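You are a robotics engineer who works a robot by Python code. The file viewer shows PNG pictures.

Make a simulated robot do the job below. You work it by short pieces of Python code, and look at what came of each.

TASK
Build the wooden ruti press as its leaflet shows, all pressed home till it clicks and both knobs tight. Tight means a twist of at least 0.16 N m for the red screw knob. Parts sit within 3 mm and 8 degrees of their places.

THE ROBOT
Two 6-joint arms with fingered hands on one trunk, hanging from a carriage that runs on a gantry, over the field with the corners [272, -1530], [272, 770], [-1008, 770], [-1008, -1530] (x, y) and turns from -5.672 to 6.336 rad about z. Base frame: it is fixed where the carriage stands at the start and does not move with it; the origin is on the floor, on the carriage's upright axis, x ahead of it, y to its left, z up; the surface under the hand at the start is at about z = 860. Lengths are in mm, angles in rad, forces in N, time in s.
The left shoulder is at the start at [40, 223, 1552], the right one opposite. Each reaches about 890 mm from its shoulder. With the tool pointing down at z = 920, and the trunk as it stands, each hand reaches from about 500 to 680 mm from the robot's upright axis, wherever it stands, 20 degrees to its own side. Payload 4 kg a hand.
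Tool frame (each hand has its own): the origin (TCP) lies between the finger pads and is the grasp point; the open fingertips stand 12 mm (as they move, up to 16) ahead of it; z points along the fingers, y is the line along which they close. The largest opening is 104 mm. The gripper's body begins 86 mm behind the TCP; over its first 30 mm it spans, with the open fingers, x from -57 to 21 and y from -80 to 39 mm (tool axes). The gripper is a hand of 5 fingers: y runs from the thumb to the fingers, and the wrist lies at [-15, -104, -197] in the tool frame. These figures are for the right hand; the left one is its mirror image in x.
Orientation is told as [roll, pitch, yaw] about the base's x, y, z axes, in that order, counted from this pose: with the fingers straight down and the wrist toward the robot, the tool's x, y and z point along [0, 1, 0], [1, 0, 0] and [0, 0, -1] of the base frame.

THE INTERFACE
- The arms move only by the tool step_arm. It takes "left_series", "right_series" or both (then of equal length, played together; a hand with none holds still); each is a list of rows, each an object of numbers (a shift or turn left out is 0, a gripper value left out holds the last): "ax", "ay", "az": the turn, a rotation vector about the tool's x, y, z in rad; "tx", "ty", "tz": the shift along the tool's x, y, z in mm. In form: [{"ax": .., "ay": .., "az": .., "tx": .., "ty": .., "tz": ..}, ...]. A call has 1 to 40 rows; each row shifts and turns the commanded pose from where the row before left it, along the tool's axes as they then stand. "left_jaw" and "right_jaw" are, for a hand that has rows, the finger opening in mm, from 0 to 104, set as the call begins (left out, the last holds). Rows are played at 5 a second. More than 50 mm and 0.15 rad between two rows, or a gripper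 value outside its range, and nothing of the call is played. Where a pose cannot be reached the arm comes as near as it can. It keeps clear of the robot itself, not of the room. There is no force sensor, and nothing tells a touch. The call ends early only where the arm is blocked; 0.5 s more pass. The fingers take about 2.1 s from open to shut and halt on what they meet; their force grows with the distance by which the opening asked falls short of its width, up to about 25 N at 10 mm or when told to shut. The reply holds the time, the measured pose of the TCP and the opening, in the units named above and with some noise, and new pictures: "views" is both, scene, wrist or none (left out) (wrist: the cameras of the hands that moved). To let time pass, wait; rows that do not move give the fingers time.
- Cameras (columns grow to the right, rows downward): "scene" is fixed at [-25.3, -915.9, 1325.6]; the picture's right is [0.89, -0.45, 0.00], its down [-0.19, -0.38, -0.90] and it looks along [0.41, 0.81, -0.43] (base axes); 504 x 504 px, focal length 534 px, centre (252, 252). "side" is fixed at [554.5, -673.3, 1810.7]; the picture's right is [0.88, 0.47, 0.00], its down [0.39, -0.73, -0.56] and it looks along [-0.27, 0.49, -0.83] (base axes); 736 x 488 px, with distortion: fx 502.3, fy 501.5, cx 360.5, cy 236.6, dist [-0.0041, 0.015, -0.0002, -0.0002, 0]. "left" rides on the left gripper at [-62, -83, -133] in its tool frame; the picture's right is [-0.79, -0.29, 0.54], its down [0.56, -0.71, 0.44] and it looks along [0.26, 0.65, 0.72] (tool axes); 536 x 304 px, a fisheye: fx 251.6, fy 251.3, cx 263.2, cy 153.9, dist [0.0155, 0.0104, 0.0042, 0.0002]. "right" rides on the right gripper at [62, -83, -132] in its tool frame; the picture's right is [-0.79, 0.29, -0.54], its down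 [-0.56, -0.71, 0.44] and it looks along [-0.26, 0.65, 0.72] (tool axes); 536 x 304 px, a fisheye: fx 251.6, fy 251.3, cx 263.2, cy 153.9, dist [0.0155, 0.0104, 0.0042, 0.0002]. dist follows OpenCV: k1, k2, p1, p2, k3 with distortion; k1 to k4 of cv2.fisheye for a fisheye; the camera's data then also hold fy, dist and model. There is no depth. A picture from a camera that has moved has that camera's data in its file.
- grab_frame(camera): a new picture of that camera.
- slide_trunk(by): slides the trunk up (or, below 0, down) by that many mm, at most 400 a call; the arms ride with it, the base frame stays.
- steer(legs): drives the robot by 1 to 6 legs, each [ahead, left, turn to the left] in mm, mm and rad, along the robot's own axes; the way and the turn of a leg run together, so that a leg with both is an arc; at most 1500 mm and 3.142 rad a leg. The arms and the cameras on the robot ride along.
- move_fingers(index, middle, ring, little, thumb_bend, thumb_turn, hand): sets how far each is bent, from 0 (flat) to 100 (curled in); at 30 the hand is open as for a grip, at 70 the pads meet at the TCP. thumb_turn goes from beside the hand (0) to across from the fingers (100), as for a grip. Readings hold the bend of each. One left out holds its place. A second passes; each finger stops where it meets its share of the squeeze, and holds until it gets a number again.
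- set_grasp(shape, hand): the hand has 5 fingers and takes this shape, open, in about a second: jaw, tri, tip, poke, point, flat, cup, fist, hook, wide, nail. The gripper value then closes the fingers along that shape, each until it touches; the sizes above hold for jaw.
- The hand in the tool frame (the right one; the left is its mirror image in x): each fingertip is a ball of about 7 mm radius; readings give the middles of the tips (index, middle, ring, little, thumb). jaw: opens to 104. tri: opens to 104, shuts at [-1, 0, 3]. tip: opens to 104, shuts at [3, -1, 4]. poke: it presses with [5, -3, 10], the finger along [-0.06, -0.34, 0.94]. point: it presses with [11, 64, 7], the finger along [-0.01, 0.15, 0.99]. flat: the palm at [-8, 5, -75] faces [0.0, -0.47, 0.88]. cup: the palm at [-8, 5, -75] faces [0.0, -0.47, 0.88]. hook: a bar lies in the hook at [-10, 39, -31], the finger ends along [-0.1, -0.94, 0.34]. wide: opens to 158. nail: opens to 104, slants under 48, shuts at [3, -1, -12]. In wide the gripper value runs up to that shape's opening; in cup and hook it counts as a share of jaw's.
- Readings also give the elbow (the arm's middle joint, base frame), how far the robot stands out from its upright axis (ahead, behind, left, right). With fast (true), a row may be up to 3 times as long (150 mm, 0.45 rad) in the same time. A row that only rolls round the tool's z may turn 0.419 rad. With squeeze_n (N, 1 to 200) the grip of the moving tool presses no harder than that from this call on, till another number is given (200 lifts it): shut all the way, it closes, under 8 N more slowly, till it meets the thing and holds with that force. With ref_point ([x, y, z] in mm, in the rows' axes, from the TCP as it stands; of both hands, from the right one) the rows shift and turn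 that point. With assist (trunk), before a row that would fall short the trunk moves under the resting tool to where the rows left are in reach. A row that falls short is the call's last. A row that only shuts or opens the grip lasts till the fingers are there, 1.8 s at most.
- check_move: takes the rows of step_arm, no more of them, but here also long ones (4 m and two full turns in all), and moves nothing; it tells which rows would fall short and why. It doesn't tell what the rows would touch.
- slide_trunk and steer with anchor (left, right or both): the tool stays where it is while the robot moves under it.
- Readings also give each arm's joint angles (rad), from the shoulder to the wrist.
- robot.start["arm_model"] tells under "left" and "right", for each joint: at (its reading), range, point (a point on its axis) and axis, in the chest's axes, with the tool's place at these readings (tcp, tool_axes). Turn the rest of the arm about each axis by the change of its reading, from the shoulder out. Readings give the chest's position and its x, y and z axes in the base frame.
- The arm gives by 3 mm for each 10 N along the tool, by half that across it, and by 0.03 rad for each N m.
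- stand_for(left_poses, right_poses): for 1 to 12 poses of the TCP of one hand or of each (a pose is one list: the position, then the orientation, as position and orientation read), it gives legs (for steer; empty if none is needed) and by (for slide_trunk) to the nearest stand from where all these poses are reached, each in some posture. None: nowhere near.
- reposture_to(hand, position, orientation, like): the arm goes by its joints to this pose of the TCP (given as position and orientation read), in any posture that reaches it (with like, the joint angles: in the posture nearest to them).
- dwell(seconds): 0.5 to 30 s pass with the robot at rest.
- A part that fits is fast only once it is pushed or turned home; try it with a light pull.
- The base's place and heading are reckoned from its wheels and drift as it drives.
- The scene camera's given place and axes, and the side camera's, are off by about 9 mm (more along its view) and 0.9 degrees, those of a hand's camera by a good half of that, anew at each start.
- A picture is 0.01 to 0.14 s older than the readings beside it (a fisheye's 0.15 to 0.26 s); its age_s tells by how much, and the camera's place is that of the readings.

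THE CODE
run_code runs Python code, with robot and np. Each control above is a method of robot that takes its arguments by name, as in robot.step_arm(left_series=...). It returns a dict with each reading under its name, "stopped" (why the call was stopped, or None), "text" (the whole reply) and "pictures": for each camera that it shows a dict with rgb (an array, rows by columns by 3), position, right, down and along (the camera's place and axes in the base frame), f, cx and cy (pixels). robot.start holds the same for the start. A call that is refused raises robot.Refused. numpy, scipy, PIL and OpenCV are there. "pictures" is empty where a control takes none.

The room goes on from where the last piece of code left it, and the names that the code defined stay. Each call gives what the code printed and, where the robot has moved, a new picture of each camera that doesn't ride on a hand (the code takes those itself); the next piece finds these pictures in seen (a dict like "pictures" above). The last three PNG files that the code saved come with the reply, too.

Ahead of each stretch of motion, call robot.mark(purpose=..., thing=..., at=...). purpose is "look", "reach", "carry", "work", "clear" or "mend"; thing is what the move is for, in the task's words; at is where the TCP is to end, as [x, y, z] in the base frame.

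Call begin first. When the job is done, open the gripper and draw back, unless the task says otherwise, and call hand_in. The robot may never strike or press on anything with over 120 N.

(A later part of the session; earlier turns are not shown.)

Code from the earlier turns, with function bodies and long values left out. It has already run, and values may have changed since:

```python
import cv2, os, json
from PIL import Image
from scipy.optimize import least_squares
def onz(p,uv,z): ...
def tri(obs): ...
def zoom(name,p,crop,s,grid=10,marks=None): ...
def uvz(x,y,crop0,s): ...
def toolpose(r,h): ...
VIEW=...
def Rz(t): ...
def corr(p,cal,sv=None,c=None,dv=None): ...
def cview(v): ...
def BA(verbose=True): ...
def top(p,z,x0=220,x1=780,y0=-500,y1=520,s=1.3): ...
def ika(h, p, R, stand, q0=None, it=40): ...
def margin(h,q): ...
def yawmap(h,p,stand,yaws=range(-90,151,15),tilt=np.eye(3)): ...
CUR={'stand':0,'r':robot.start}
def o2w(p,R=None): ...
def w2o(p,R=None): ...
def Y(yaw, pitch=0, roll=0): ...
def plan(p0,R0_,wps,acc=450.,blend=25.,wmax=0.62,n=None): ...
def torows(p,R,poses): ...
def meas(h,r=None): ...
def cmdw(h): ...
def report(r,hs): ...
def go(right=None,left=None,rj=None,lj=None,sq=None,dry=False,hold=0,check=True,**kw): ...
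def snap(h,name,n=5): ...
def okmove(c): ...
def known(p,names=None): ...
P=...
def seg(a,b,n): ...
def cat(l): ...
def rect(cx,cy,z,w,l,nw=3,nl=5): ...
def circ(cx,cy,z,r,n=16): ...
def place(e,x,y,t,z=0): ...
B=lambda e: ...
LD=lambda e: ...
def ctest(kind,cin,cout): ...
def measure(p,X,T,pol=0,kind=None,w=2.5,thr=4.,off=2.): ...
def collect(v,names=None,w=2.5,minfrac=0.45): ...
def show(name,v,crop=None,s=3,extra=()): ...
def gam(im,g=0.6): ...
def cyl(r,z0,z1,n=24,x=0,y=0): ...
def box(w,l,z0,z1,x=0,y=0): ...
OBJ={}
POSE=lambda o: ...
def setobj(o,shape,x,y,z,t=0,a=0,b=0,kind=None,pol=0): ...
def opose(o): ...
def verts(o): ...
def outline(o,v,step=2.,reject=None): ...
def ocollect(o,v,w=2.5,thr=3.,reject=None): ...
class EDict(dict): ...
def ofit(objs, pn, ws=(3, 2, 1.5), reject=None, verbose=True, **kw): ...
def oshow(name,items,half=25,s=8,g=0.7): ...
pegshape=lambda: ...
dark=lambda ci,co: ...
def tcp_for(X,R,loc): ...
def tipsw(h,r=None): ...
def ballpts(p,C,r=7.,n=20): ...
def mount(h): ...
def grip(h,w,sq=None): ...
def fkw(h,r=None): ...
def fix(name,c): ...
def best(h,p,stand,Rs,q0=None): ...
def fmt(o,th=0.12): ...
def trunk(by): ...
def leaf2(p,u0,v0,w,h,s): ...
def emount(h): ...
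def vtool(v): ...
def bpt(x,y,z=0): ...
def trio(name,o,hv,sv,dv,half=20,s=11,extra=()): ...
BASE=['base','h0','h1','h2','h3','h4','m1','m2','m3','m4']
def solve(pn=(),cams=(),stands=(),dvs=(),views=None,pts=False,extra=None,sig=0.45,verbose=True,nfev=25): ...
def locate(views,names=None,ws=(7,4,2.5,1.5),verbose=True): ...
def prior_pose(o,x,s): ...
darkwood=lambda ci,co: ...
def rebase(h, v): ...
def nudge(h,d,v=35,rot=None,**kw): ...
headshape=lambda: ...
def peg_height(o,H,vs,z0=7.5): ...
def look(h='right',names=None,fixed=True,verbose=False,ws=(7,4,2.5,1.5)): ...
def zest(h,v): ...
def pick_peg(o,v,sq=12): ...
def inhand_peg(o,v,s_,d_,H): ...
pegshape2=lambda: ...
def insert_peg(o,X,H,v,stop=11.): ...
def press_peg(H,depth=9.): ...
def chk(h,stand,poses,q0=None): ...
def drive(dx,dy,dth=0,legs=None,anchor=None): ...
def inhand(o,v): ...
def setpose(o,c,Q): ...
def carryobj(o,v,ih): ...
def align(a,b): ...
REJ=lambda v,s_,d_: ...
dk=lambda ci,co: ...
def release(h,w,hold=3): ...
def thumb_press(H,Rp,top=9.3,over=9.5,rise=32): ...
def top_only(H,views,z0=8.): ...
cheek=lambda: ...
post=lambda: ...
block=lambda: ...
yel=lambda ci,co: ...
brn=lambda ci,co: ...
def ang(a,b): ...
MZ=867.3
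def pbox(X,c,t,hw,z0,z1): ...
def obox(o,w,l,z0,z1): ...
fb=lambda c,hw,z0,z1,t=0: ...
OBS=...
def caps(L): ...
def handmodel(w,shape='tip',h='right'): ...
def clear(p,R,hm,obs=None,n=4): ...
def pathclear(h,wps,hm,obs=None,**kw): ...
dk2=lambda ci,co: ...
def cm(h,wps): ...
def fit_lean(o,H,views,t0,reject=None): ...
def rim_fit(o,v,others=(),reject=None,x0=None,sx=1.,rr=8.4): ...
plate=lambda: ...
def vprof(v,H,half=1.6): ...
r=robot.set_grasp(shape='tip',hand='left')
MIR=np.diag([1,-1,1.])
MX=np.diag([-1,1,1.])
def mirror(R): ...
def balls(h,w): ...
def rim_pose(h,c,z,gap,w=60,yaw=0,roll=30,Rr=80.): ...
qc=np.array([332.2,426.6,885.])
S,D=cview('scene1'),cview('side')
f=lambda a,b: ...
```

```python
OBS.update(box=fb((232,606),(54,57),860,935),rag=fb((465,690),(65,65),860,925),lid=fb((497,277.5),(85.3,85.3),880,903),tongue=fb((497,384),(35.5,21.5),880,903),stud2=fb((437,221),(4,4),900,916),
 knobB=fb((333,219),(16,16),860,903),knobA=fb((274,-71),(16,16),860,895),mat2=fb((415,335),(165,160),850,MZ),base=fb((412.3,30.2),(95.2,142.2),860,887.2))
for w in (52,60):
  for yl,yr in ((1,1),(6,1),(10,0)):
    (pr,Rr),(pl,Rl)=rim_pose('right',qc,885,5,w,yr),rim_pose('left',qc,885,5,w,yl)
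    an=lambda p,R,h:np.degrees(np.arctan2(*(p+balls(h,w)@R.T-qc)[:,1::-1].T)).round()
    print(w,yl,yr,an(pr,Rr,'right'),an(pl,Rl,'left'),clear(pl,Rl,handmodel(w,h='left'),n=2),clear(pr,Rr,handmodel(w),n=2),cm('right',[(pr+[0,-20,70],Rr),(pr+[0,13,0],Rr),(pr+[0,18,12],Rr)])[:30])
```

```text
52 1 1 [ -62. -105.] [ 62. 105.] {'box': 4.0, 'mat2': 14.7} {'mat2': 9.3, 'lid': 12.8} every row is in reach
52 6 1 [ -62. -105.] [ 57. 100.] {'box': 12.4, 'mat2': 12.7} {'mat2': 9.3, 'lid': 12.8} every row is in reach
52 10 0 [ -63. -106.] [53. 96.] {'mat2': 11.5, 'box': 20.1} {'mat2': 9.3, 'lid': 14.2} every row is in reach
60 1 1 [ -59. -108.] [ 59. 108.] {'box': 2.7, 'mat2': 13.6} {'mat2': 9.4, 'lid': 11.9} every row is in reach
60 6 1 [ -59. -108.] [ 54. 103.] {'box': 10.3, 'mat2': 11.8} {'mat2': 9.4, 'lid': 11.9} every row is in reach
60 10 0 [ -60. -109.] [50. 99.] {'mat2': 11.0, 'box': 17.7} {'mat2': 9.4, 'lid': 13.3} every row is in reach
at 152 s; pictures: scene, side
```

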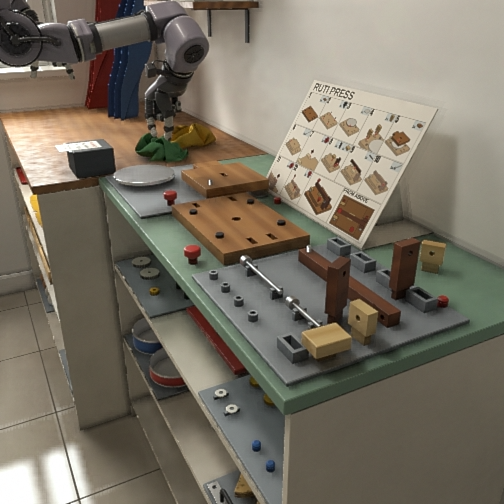

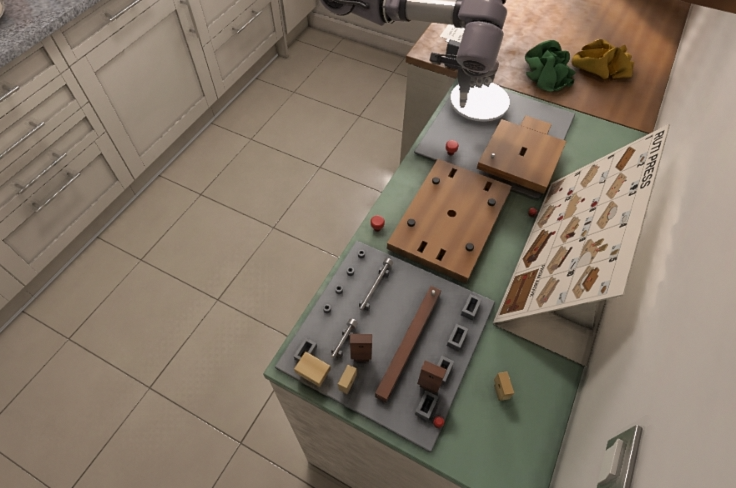

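```python
W=60
(pr,Rr),(pl,Rl)=rim_pose('right',qc,885,5,W,0),rim_pose('left',qc,885,5,W,6)
wr=[(pr+[0,-22,75],Y(18,2,26),200),(pr+[0,0,28],Rr,90)]; wl=[(pl+[-5,25,110],mirror(Y(10,2,26)),230),(pl+[0,0,28],Rl,90)]
print(pathclear('right',wr,handmodel(W)),pathclear('left',wl,handmodel(W,h='left')))
r=go(right=wr,left=wl,rj=W,lj=W); print(r['right_fingertips'],r['left_fingertips'])
vr,s_,d_=look('right',['lid','lidm','tongue']+BASE,verbose=True); vl,_,_=look('left',['lid','lidm','tongue'],fixed=False,verbose=True)
Image.fromarray(np.vstack([show(None,w,None,2,extra=[outline('q',w,step=6)()[0]]) for w in (vr,vl)])).save('a.png')
```

```text
{'lid': (27.5, 59), 'mat2': (37.4, 59), 'knobB': (37.5, 59), 'stud2': (72.3, 59), 'tongue': (75.2, 59)} {'box': (19.3, 59), 'rag': (37.6, 59), 'mat2': (39.3, 59), 'tongue': (115.1, 59), 'lid': (133.7, 59)}
r t=156.0 pos [341.1 336.6 914.1] err [ 0.4  0.1 -0.8] roterr [-0.03  0.21  0.01] w 60.2 chest 1572
l t=156.0 pos [347.9 514.  916.6] err [-2.2 -1.3  1.7] roterr [ 0.03 -0.08 -0.35] w 59.2 chest 1572
[[8.9, 35.7, 5.2], [-9.8, -4.2, -46.8], [-25.7, -7.0, -56.2], [-42.3, -9.6, -62.4], [0.1, -37.8, 2.7]] [[-9.2, 35.8, 4.8], [10.3, -3.7, -47.0], [25.7, -6.5, -55.0], [41.5, -10.6, -62.6], [0.1, -38.0, 2.8]]
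n 52 med px 0.11 
stand 4 [0.28 0.46] 0.162
R55 {'lid': 29, 'tongue': 14} [ 0.01 -0.03 -0.64] [0.06 0.02 0.02]
R55 edges 43 tool [340.2 336.4 913.6] err [ 0.2  0.6 -1.3] rot [-0.04  0.24 -0.02] DV [ 0.  -0.  -0.6]
n 113 med px 0.13 
stand 4 [0.4  0.36] 0.179
L56 {'lid': 29, 'lidm': 16, 'tongue': 10} [ 0.03 -0.07  0.82] [-0.07 -0.19  0.01]
L56 edges 55 tool [347.8 512.8 917.7] err [-1.1 -1.7  2.8] rot [-0.02 -0.21 -0.32] DV [ 0.  -0.1  0.8]
at 156 s; pictures: scene, side, a.png
```

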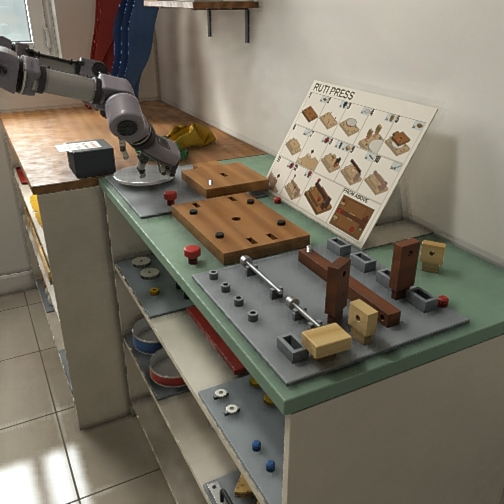

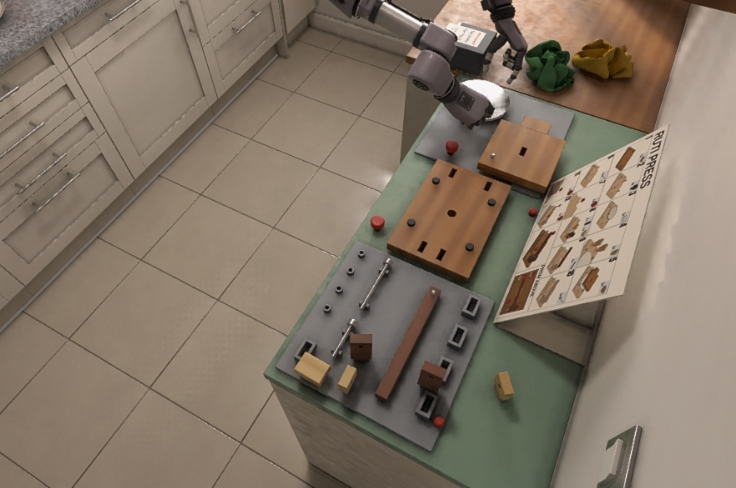

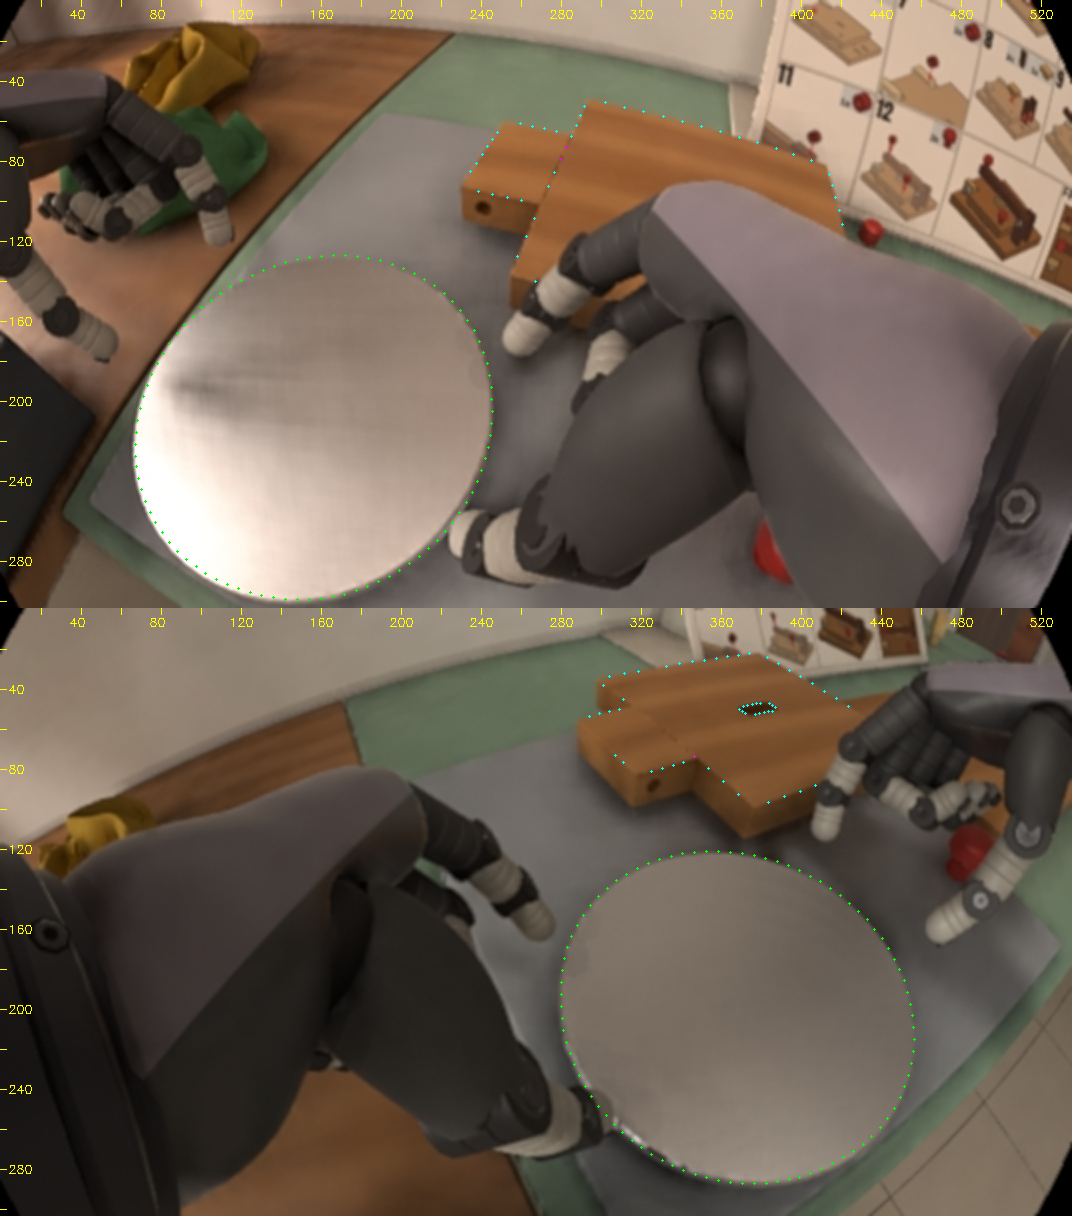

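```python
OBJ['q']=(lambda:[np.vstack([cyl(P['qR']-0.8,-P['qh'],0,72),cyl(P['qR'],-P['qh']+0.8,-0.8,72)])],0,lambda ci,co:np.abs(ci[:,0]-ci[:,2])<0.3*ci[:,0])
ofit({'q':['scene','R6',vr,vl]},['q.x','q.y','q.z','qR','qh'],ws=(2.5,2),reject={'R6':lambda q:q[1]<4,vl:lambda q:q[0]<310 and q[1]>230,vr:lambda q:q[0]>218 and q[1]>250})
ex=[]
def wb(h,v): p,R=vtool(v); return p+balls(h,W)@R.T
ims=[]
for v,cr in ((vr,(20,90,140,200)),(vl,(390,80,510,190))):
    h2='left' if v==vr else 'right'; v2=vl if v==vr else vr
    ims.append(gam(show(None,v,cr,5,extra=[ballpts(cview(v),c,rr,24) for c,rr in zip(wb(h2,v2),(7.2,7.8))])))
Image.fromarray(np.hstack(ims)).save('a.png')
```

```text
n 563 med px 0.24 q.x=331.1(0.035) q.y=427.1(0.037) q.z=890.2(0.068) qR=79.1(0.038) qh=11.1(0.15)
{'q@scene': 69, 'q@R6': 40, 'q@R55': 212, 'q@L56': 237}
at 156 s; pictures: a.png
```

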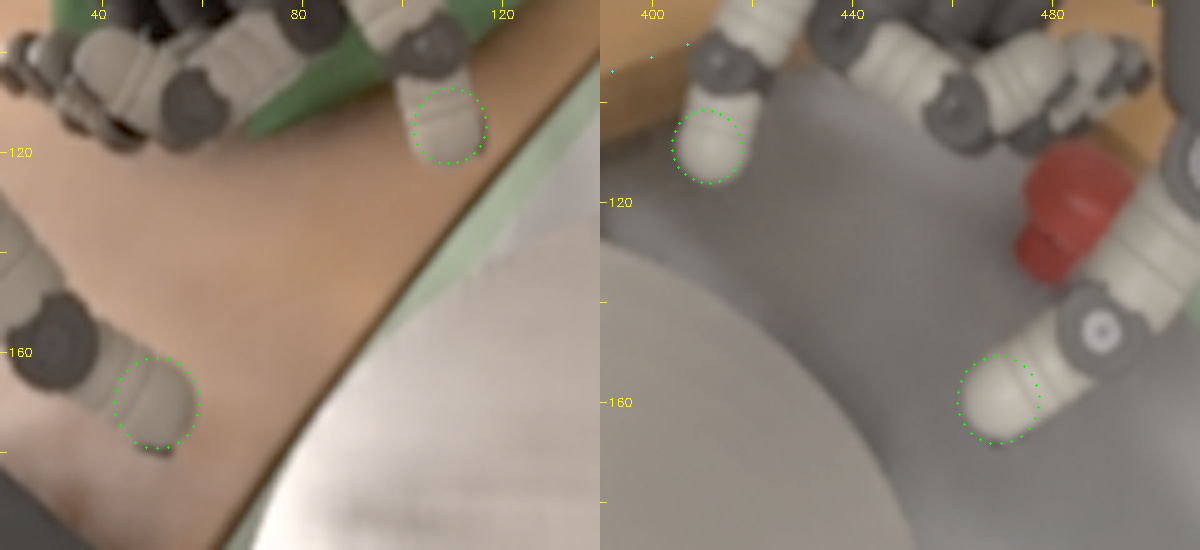

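```python
qc=np.array([P['q.x'],P['q.y'],885.3]); rebase('right',vr); rebase('left',vl)
def both(gap,z,c=None): c=qc if c is None else c; return rim_pose('right',c,z,gap,W,0,Rr=79.3),rim_pose('left',c,z,gap,W,6,Rr=79.3)
(a1,a2),(b1,b2),(c1,c2)=both(5,895),both(4,884.6),both(0,884.6)
r=go(right=[(*a1,45,5),(*b1,25,2),(*c1,10)],left=[(*a2,45,5),(*b2,25,2),(*c2,10)])
def look2(names=None):
    vr,s_,d_=look('right',names); vl,_,_=look('left',names,fixed=False); return vr,vl,s_,d_
def plate_state(vr,vl,free=('x','y','z','a','b')):
    ofit({'q':[vr,vl]},['q.'+k for k in free],ws=(5,3,2),reject={vl:lambda q:q[0]<300,vr:lambda q:q[0]>236},verbose=False)
    c,Q=opose('q'); print('plate',c.round(1),'tilt',np.degrees([P['q.a'],P['q.b']]).round(2))
    for h,v in (('right',vr),('left',vl)):
        b=(wb(h,v)-c)@Q; print(h,'gap',(np.hypot(b[:,0],b[:,1])-P['qR']-[7.2,7.8]).round(1),'z',b[:,2].round(1),[CUR['r'][h+'_fingertips'][i] for i in (0,4)])
LIDN=['lid','lidm','tongue']
vr,vl,s_,d_=look2(LIDN); plate_state(vr,vl)
```

```text
r t=158.1 pos [338.2 343.6 888.3] err [-0.7  0.3  1.8] roterr [-0.09  0.21  0.13] w 62.0 chest 1572
l t=158.1 pos [347.3 510.4 885. ] err [-0.4  0.8 -1.5] roterr [ 0.03 -0.08 -0.18] w 59.2 chest 1572
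R57 edges 60 tool [339.3 343.  887.3] err [ 0.2 -0.4  0.8] rot [-0.12  0.11  0.15] DV [ 0.2  0.1 -0.7]
L58 edges 57 tool [347.7 509.5 886. ] err [-0.1  0.3 -0.5] rot [-0.03 -0.18 -0.18] DV [-0.8 -1.2  0.3]
plate [331.1 427.  889.7] tilt [-0.13 -0.17]
right gap [0.4 0.3] z [-4.6 -4.4] [[8.9, 35.7, 5.2], [0.1, -37.8, 2.7]]
left gap [-0.   0.3] z [-5.4 -5.6] [[-9.2, 35.8, 4.8], [0.1, -38.0, 2.8]]
at 158 s; pictures: scene, side
```

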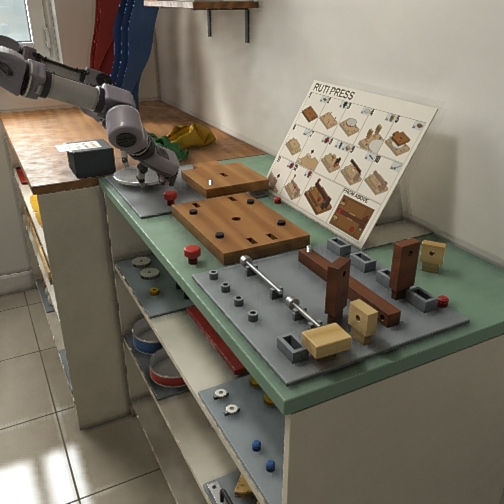

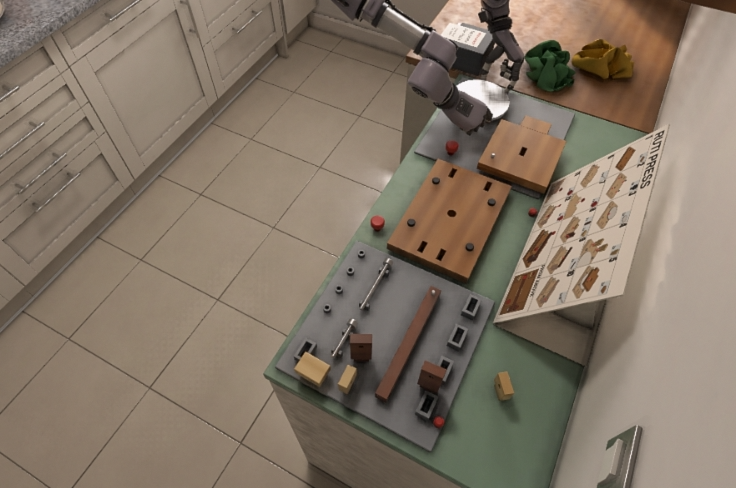

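```python
robot.mark(purpose='carry',thing='steel plate',at=[420,-54,892])
u=np.array([0.05,1,0]); (cr,Cr),(cl,Cl)=cmdw('right'),cmdw('left')
r=go(right=[(cr+6*u-[0,0,0.5],Cr,12)],left=[(cl-6*u,Cl,12)])
vr,vl,s_,d_=look2(LIDN); plate_state(vr,vl)
Image.fromarray(np.hstack([gam(show(None,vr,(20,100,300,304),2.5)),gam(show(None,vl,(240,100,520,304),2.5))])).save('a.png')
```

```text
r t=159.1 pos [338.  346.7 886.7] err [-1.1 -2.2  0.7] roterr [-0.26  0.21  0.02] w 59.4 chest 1572
l t=159.1 pos [347.7 506.5 885.7] err [ 0.2  3.3 -0.8] roterr [ 0.25 -0.11 -0.19] w 61.3 chest 1572
R59 edges 63 tool [339.5 346.9 887.4] err [ 0.5 -1.7  1.4] rot [-0.26  0.26  0.1 ] DV [-0.4 -0.9 -1.1]
L60 edges 53 tool [348.  506.8 886.1] err [ 0.7  3.8 -0.4] rot [ 0.24 -0.26 -0.16] DV [-0.  -0.1  0.1]
plate [330.  425.1 890.5] tilt [1.95 0.3 ]
right gap [-3.5 -5.5] z [-2.5 -2.5] [[9.3, 36.0, 3.8], [-1.1, -37.1, 2.9]]
left gap [ 0.  -1.2] z [-8.1 -9.5] [[-9.2, 35.8, 4.8], [1.8, -39.5, 2.6]]
at 159 s; pictures: scene, side, a.png
```

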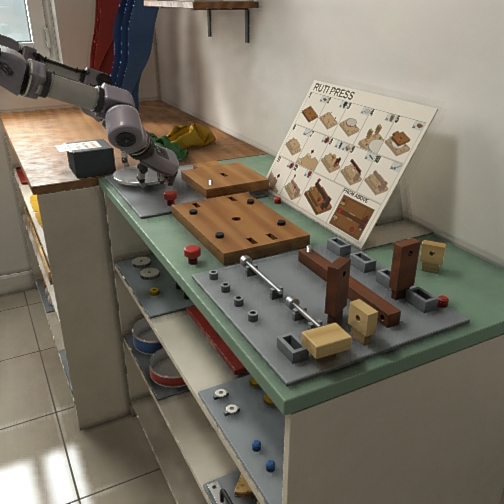

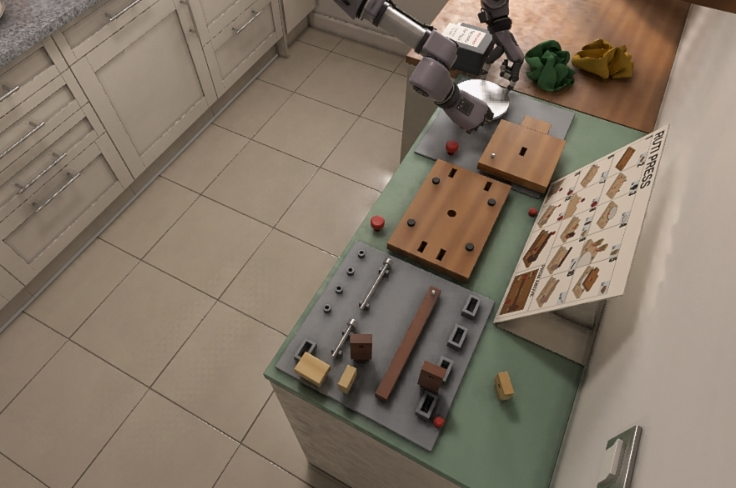

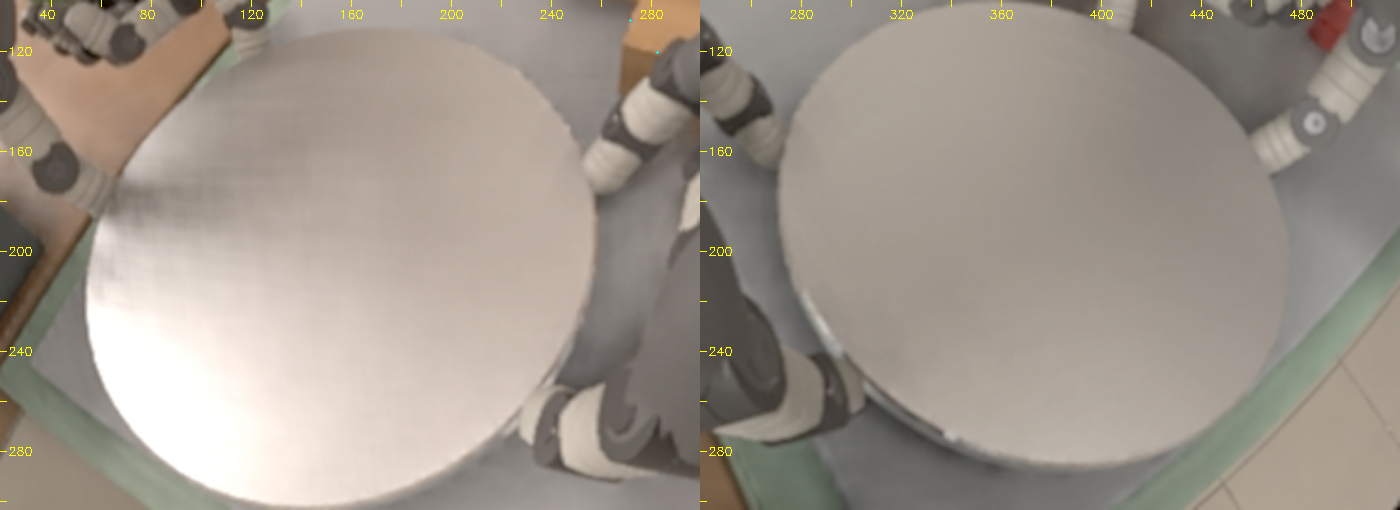

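```python
import inspect
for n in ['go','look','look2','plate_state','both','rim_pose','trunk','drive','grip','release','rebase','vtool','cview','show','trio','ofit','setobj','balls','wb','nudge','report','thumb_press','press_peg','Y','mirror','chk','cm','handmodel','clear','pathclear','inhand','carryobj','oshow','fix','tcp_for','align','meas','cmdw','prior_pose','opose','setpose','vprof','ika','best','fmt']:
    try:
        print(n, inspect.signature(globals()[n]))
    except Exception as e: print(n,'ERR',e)
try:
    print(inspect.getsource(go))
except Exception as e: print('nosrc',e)
print(meas('right'),meas('left'))
print(CUR['r']['text'])
```

```text
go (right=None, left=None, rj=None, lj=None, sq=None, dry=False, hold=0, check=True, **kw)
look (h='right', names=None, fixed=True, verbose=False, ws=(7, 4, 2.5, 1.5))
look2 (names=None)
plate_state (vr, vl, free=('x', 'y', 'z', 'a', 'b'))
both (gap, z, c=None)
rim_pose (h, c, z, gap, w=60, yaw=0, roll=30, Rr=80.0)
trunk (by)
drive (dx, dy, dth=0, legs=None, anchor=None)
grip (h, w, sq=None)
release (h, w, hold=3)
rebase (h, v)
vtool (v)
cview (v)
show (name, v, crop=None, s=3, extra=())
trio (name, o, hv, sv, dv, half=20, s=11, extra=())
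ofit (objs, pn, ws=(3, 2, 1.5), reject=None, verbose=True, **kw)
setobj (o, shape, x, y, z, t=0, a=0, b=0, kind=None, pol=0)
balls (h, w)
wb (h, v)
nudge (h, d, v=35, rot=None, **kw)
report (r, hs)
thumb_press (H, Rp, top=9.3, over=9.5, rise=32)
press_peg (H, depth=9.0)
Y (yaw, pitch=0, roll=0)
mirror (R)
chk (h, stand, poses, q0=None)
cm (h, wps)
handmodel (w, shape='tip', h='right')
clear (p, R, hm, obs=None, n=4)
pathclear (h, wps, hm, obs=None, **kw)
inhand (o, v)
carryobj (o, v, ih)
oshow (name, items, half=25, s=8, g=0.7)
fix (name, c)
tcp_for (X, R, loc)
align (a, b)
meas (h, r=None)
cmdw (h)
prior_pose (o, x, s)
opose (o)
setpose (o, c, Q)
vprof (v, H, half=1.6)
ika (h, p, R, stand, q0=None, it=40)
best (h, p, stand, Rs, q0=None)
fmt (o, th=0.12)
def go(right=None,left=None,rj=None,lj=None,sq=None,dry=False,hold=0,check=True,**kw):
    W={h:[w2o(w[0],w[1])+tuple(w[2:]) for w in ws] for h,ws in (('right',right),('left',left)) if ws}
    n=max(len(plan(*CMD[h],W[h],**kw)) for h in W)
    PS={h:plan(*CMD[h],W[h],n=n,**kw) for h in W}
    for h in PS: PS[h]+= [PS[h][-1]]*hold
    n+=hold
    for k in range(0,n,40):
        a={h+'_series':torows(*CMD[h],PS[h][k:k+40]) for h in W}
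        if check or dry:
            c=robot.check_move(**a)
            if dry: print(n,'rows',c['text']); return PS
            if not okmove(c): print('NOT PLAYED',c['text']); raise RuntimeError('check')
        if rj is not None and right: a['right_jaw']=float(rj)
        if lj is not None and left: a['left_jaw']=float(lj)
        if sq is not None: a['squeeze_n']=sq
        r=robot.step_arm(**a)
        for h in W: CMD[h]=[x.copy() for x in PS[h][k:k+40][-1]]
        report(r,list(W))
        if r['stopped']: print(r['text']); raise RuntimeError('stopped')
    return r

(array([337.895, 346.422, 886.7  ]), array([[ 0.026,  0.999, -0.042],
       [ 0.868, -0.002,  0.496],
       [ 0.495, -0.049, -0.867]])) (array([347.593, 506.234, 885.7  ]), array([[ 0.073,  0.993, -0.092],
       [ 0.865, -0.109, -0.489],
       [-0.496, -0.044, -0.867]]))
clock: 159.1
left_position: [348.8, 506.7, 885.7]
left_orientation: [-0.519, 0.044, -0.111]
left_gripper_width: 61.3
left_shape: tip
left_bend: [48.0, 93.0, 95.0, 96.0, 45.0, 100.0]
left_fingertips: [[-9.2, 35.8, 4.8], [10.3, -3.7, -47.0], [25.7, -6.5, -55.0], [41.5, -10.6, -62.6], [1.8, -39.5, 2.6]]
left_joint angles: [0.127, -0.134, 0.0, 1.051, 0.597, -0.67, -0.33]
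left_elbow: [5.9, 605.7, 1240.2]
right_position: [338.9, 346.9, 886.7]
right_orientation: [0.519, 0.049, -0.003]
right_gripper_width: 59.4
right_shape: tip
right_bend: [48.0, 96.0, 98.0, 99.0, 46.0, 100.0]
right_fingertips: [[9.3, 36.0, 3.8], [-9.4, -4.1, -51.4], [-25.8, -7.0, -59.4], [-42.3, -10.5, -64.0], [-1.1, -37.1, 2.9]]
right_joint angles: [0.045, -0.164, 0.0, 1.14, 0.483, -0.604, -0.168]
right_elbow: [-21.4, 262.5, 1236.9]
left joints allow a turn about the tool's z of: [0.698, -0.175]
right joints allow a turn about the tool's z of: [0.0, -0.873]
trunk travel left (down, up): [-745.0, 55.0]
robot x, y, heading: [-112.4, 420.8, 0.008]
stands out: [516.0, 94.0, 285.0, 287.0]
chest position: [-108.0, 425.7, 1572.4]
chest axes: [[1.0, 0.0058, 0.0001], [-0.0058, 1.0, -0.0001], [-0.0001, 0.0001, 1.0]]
at 159 s; pictures: none, as the robot has not moved
```

```python
ims=[robot.grab_frame(camera=c)['pictures'][c]['rgb'] for c in ('right','left')]
Image.fromarray(np.vstack([cv2.resize(i,None,fx=2,fy=2,interpolation=cv2.INTER_CUBIC) for i in ims])).save('hands.png')
i=robot.grab_frame(camera='side')['pictures']['side']['rgb']; Image.fromarray(cv2.resize(i,None,fx=2,fy=2,interpolation=cv2.INTER_CUBIC)).save('side.png')
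i=robot.grab_frame(camera='scene')['pictures']['scene']['rgb']; Image.fromarray(cv2.resize(i,None,fx=2,fy=2,interpolation=cv2.INTER_CUBIC)).save('scene.png')
```

```text
at 159 s; pictures: hands.png, side.png, scene.png
```

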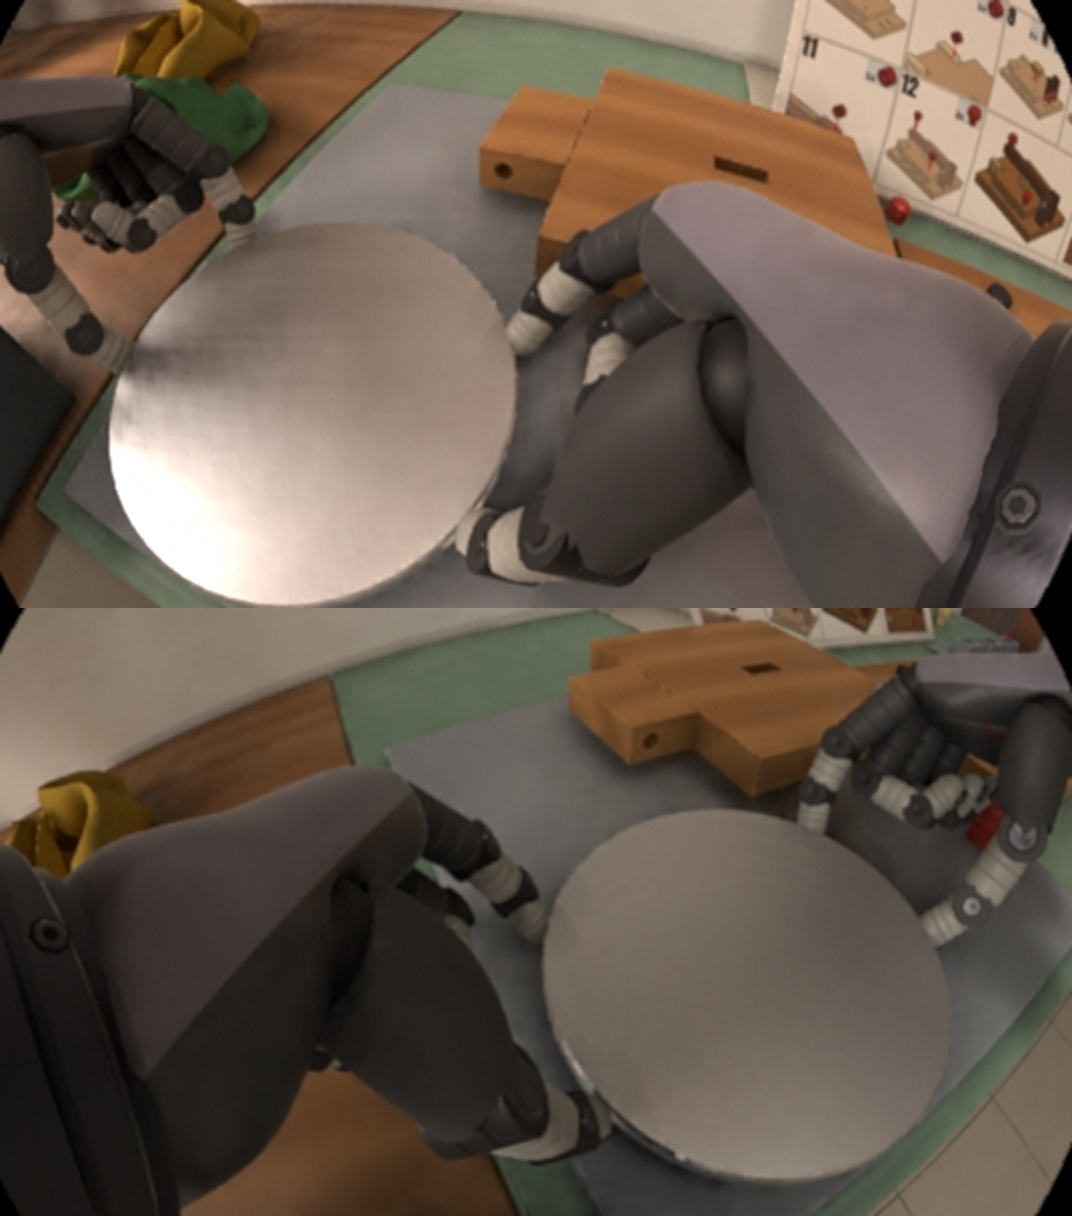

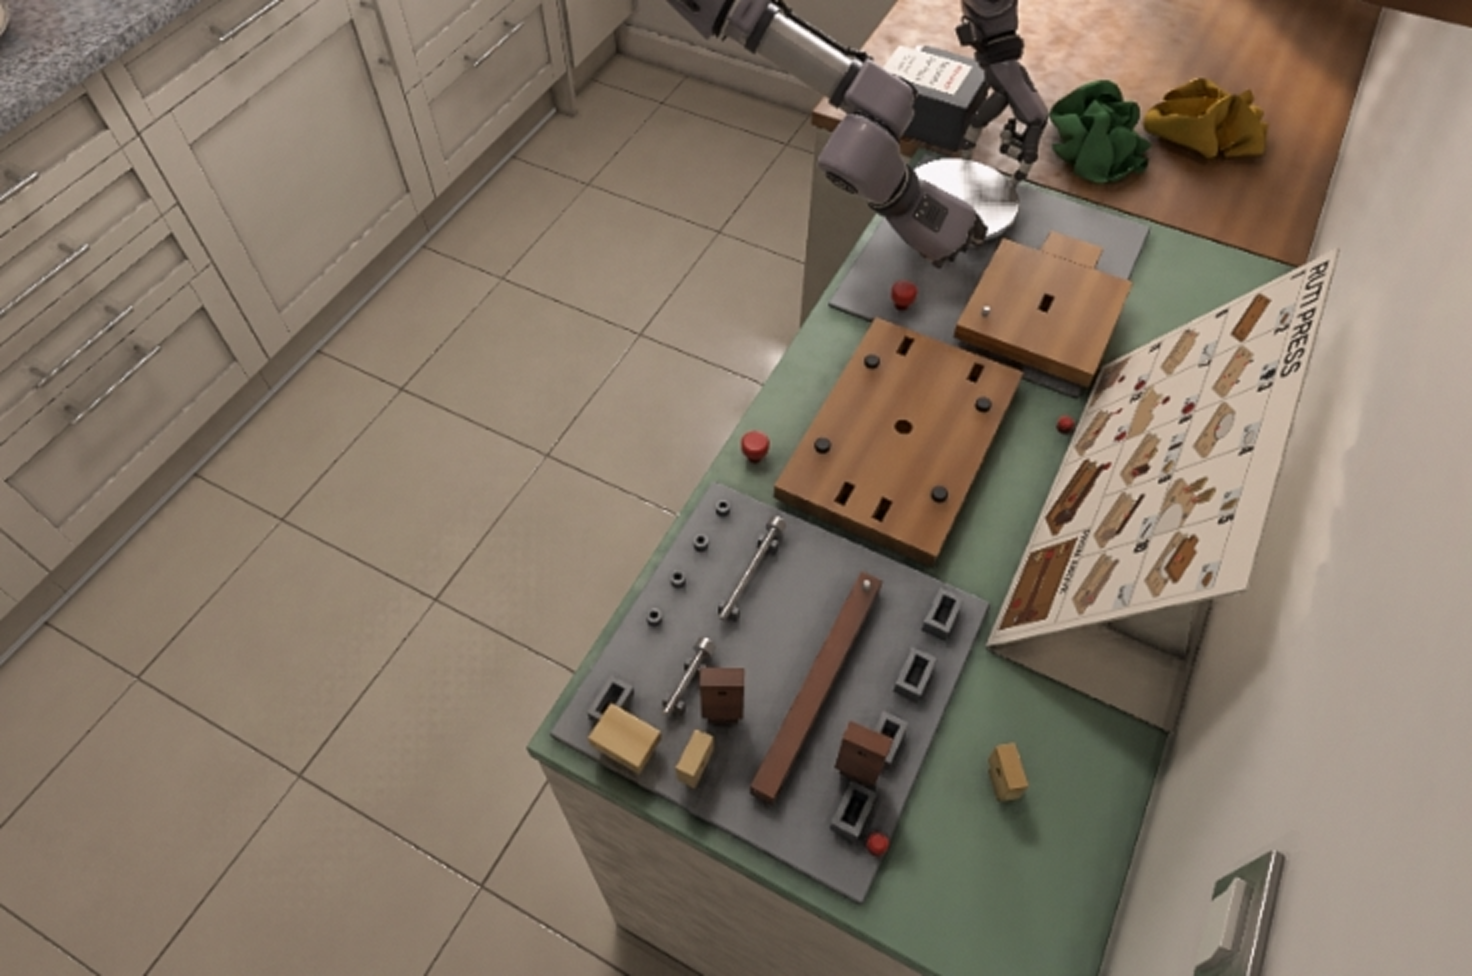

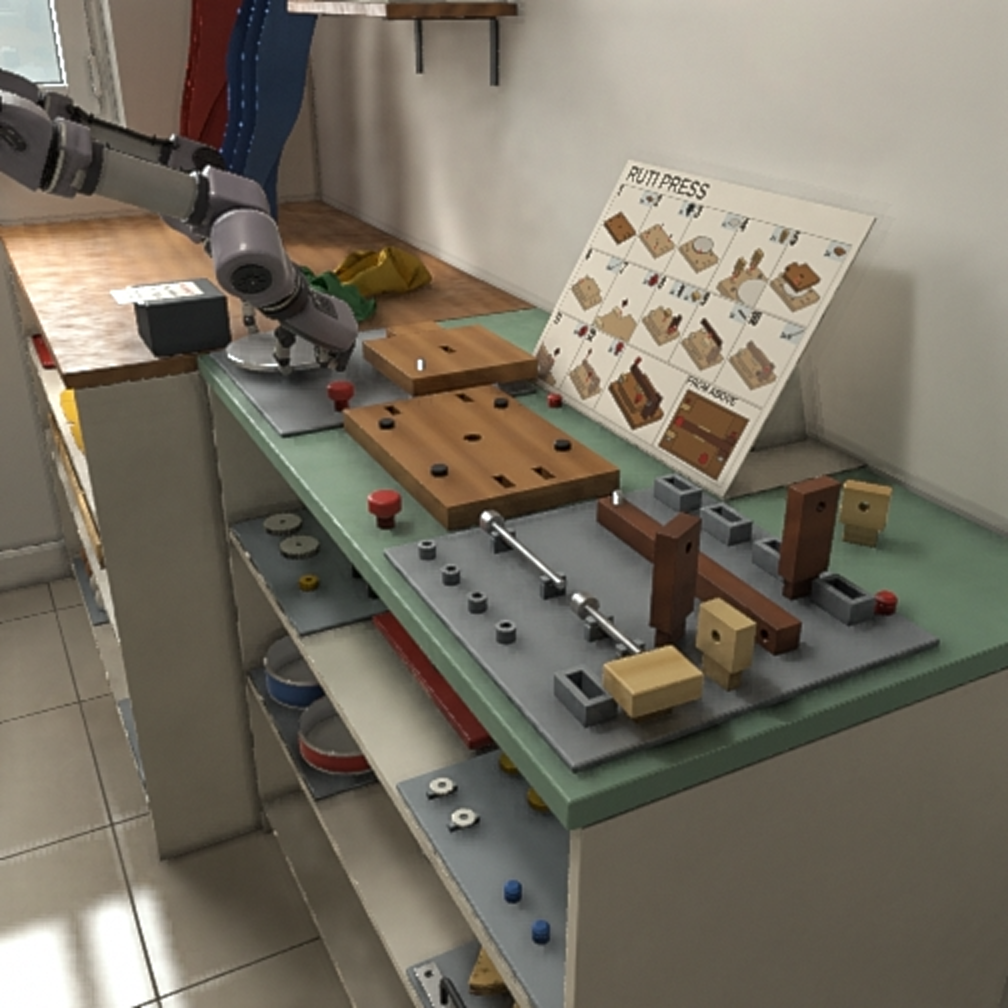

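```python
robot.mark(purpose='carry',thing='steel plate',at=[420,-50,895])
trunk(50)
P['q.z']+=50
N2=['base','h0','m3','m4','lid','lidm','tongue']
vr,vl,s_,d_=look2(N2)
plate_state(vr,vl)
a=show(None,vr,None,2,extra=[outline('q',vr)()[0]]); b=show(None,vl,None,2,extra=[outline('q',vl)()[0]])
Image.fromarray(np.vstack([a,b])).save('hands.png')
show('scene.png',s_,(90,130,230,230),7,extra=[outline('q',s_)()[0]]);
```

```text
r t=160.3 pos [338.2 348.8 937.3] err [-0.8  0.2  1.3] roterr [-0.21  0.15  0.19] w 61.5 chest 1623
l t=160.3 pos [346.2 505.4 934.3] err [-1.2  2.5 -2.2] roterr [ 0.09  0.03 -0.07] w 58.2 chest 1623
R61 edges 36 tool [339.1 350.6 936.3] err [0.2 2.1 0.3] rot [-0.03  0.2   0.28] DV [ 0.1  0.4 -0.4]
L62 edges 59 tool [347.2 503.9 935.5] err [ 0.   1.4 -0.9] rot [-0.03 -0.16 -0.06] DV [ 0.1 -0.7  0.4]
plate [333.4 428.  940.3] tilt [-0.54  4.4 ]
right gap [-6.3 -5. ] z [-3.2 -9. ] [[8.7, 35.8, 4.7], [-0.1, -37.9, 2.8]]
left gap [-6.7 -5.5] z [-2. -8.] [[-9.2, 35.8, 4.8], [0.2, -38.5, 3.5]]
at 160 s; pictures: scene, side, hands.png, scene.png
```

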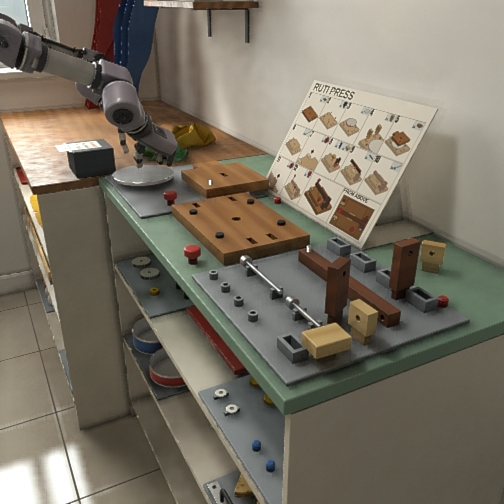

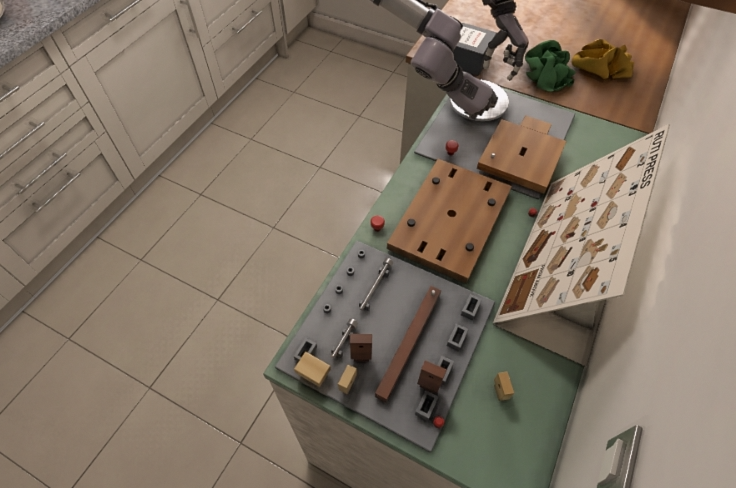

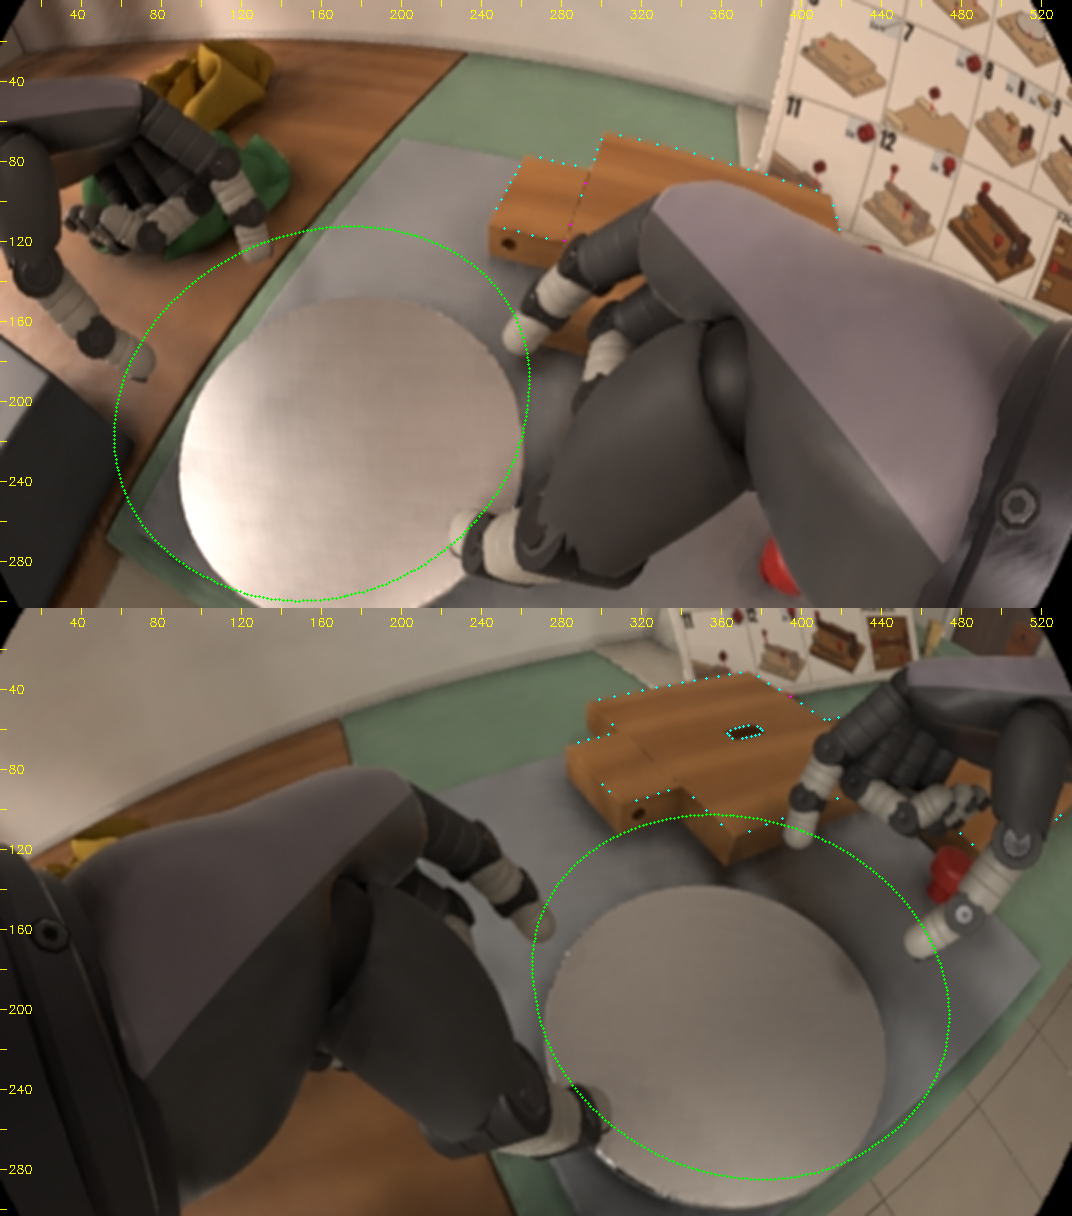

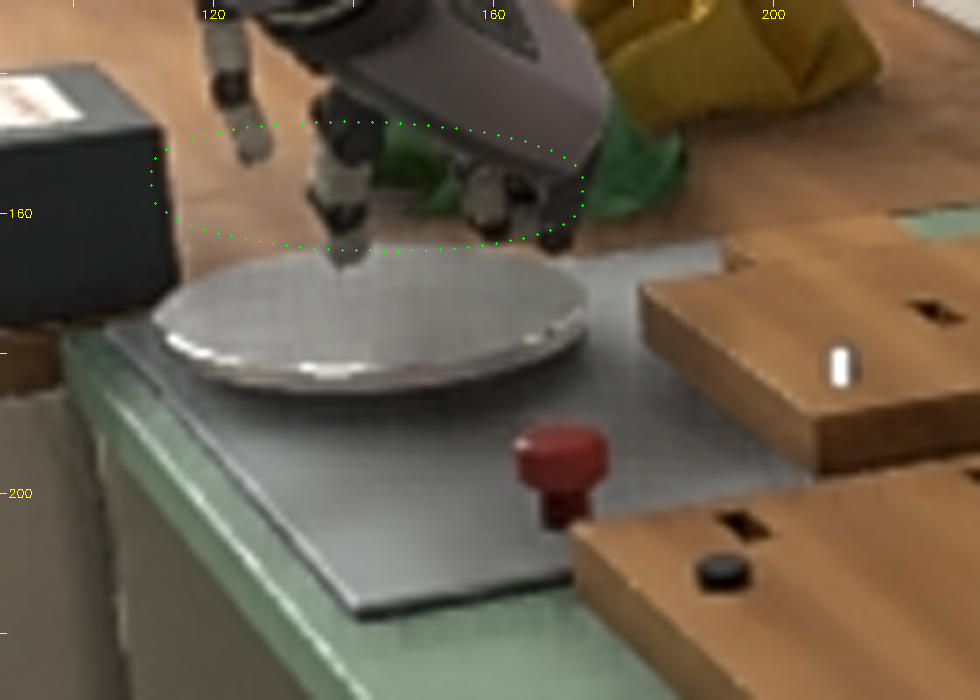

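```python
print([k for k in VIEW if k[0] in 'RL'][-10:])
print({k:round(v,2) for k,v in P.items() if k.startswith('q')})
setpose('q',np.array([331.1,427.1,890.2]),np.eye(3))
rej={vl:lambda q:q[0]<310,vr:lambda q:q[0]>220 and q[1]>245}
ofit({'q':[vr,vl]},['q.x','q.y','q.z','q.a','q.b'],ws=(5,3,2),reject=rej)
ofit({'q':[vr,vl]},['q.x','q.y','q.z','q.a','q.b','qR'],ws=(2,1.5),reject=rej)
a=show(None,vr,(70,130,290,304),4,extra=[outline('q',vr)()[0]]); b=show(None,vl,(250,130,470,304),4,extra=[outline('q',vl)()[0]])
Image.fromarray(np.hstack([a,b])).save('hands.png')
show('scene.png',s_,(105,155,185,195),14,extra=[outline('q',s_)()[0]]);
```

```text
['R53', 'R54', 'R55', 'L56', 'R57', 'L58', 'R59', 'L60', 'R61', 'L62']
{'qR': 79.15, 'qh': 11.07, 'qr': 10.0, 'qL': 15.0, 'q.x': 333.38, 'q.y': 428.03, 'q.z': 940.3, 'q.t': 0.0, 'q.a': -0.01, 'q.b': 0.08}
n 324 med px 0.21 q.x=328.5(0.083) q.y=426.7(0.098) q.z=890.1(0.061) q.a=0.0041(0.0018) q.b=-0.00377(0.0021)
{'q@R61': 155, 'q@L62': 164}
n 316 med px 0.17 q.x=328.8(0.11) q.y=427.1(0.1) q.z=889.8(0.098) q.a=-0.00144(0.0018) q.b=0.00123(0.0024) qR=79.4(0.064)
{'q@R61': 154, 'q@L62': 156}
at 160 s; pictures: hands.png, scene.png
```

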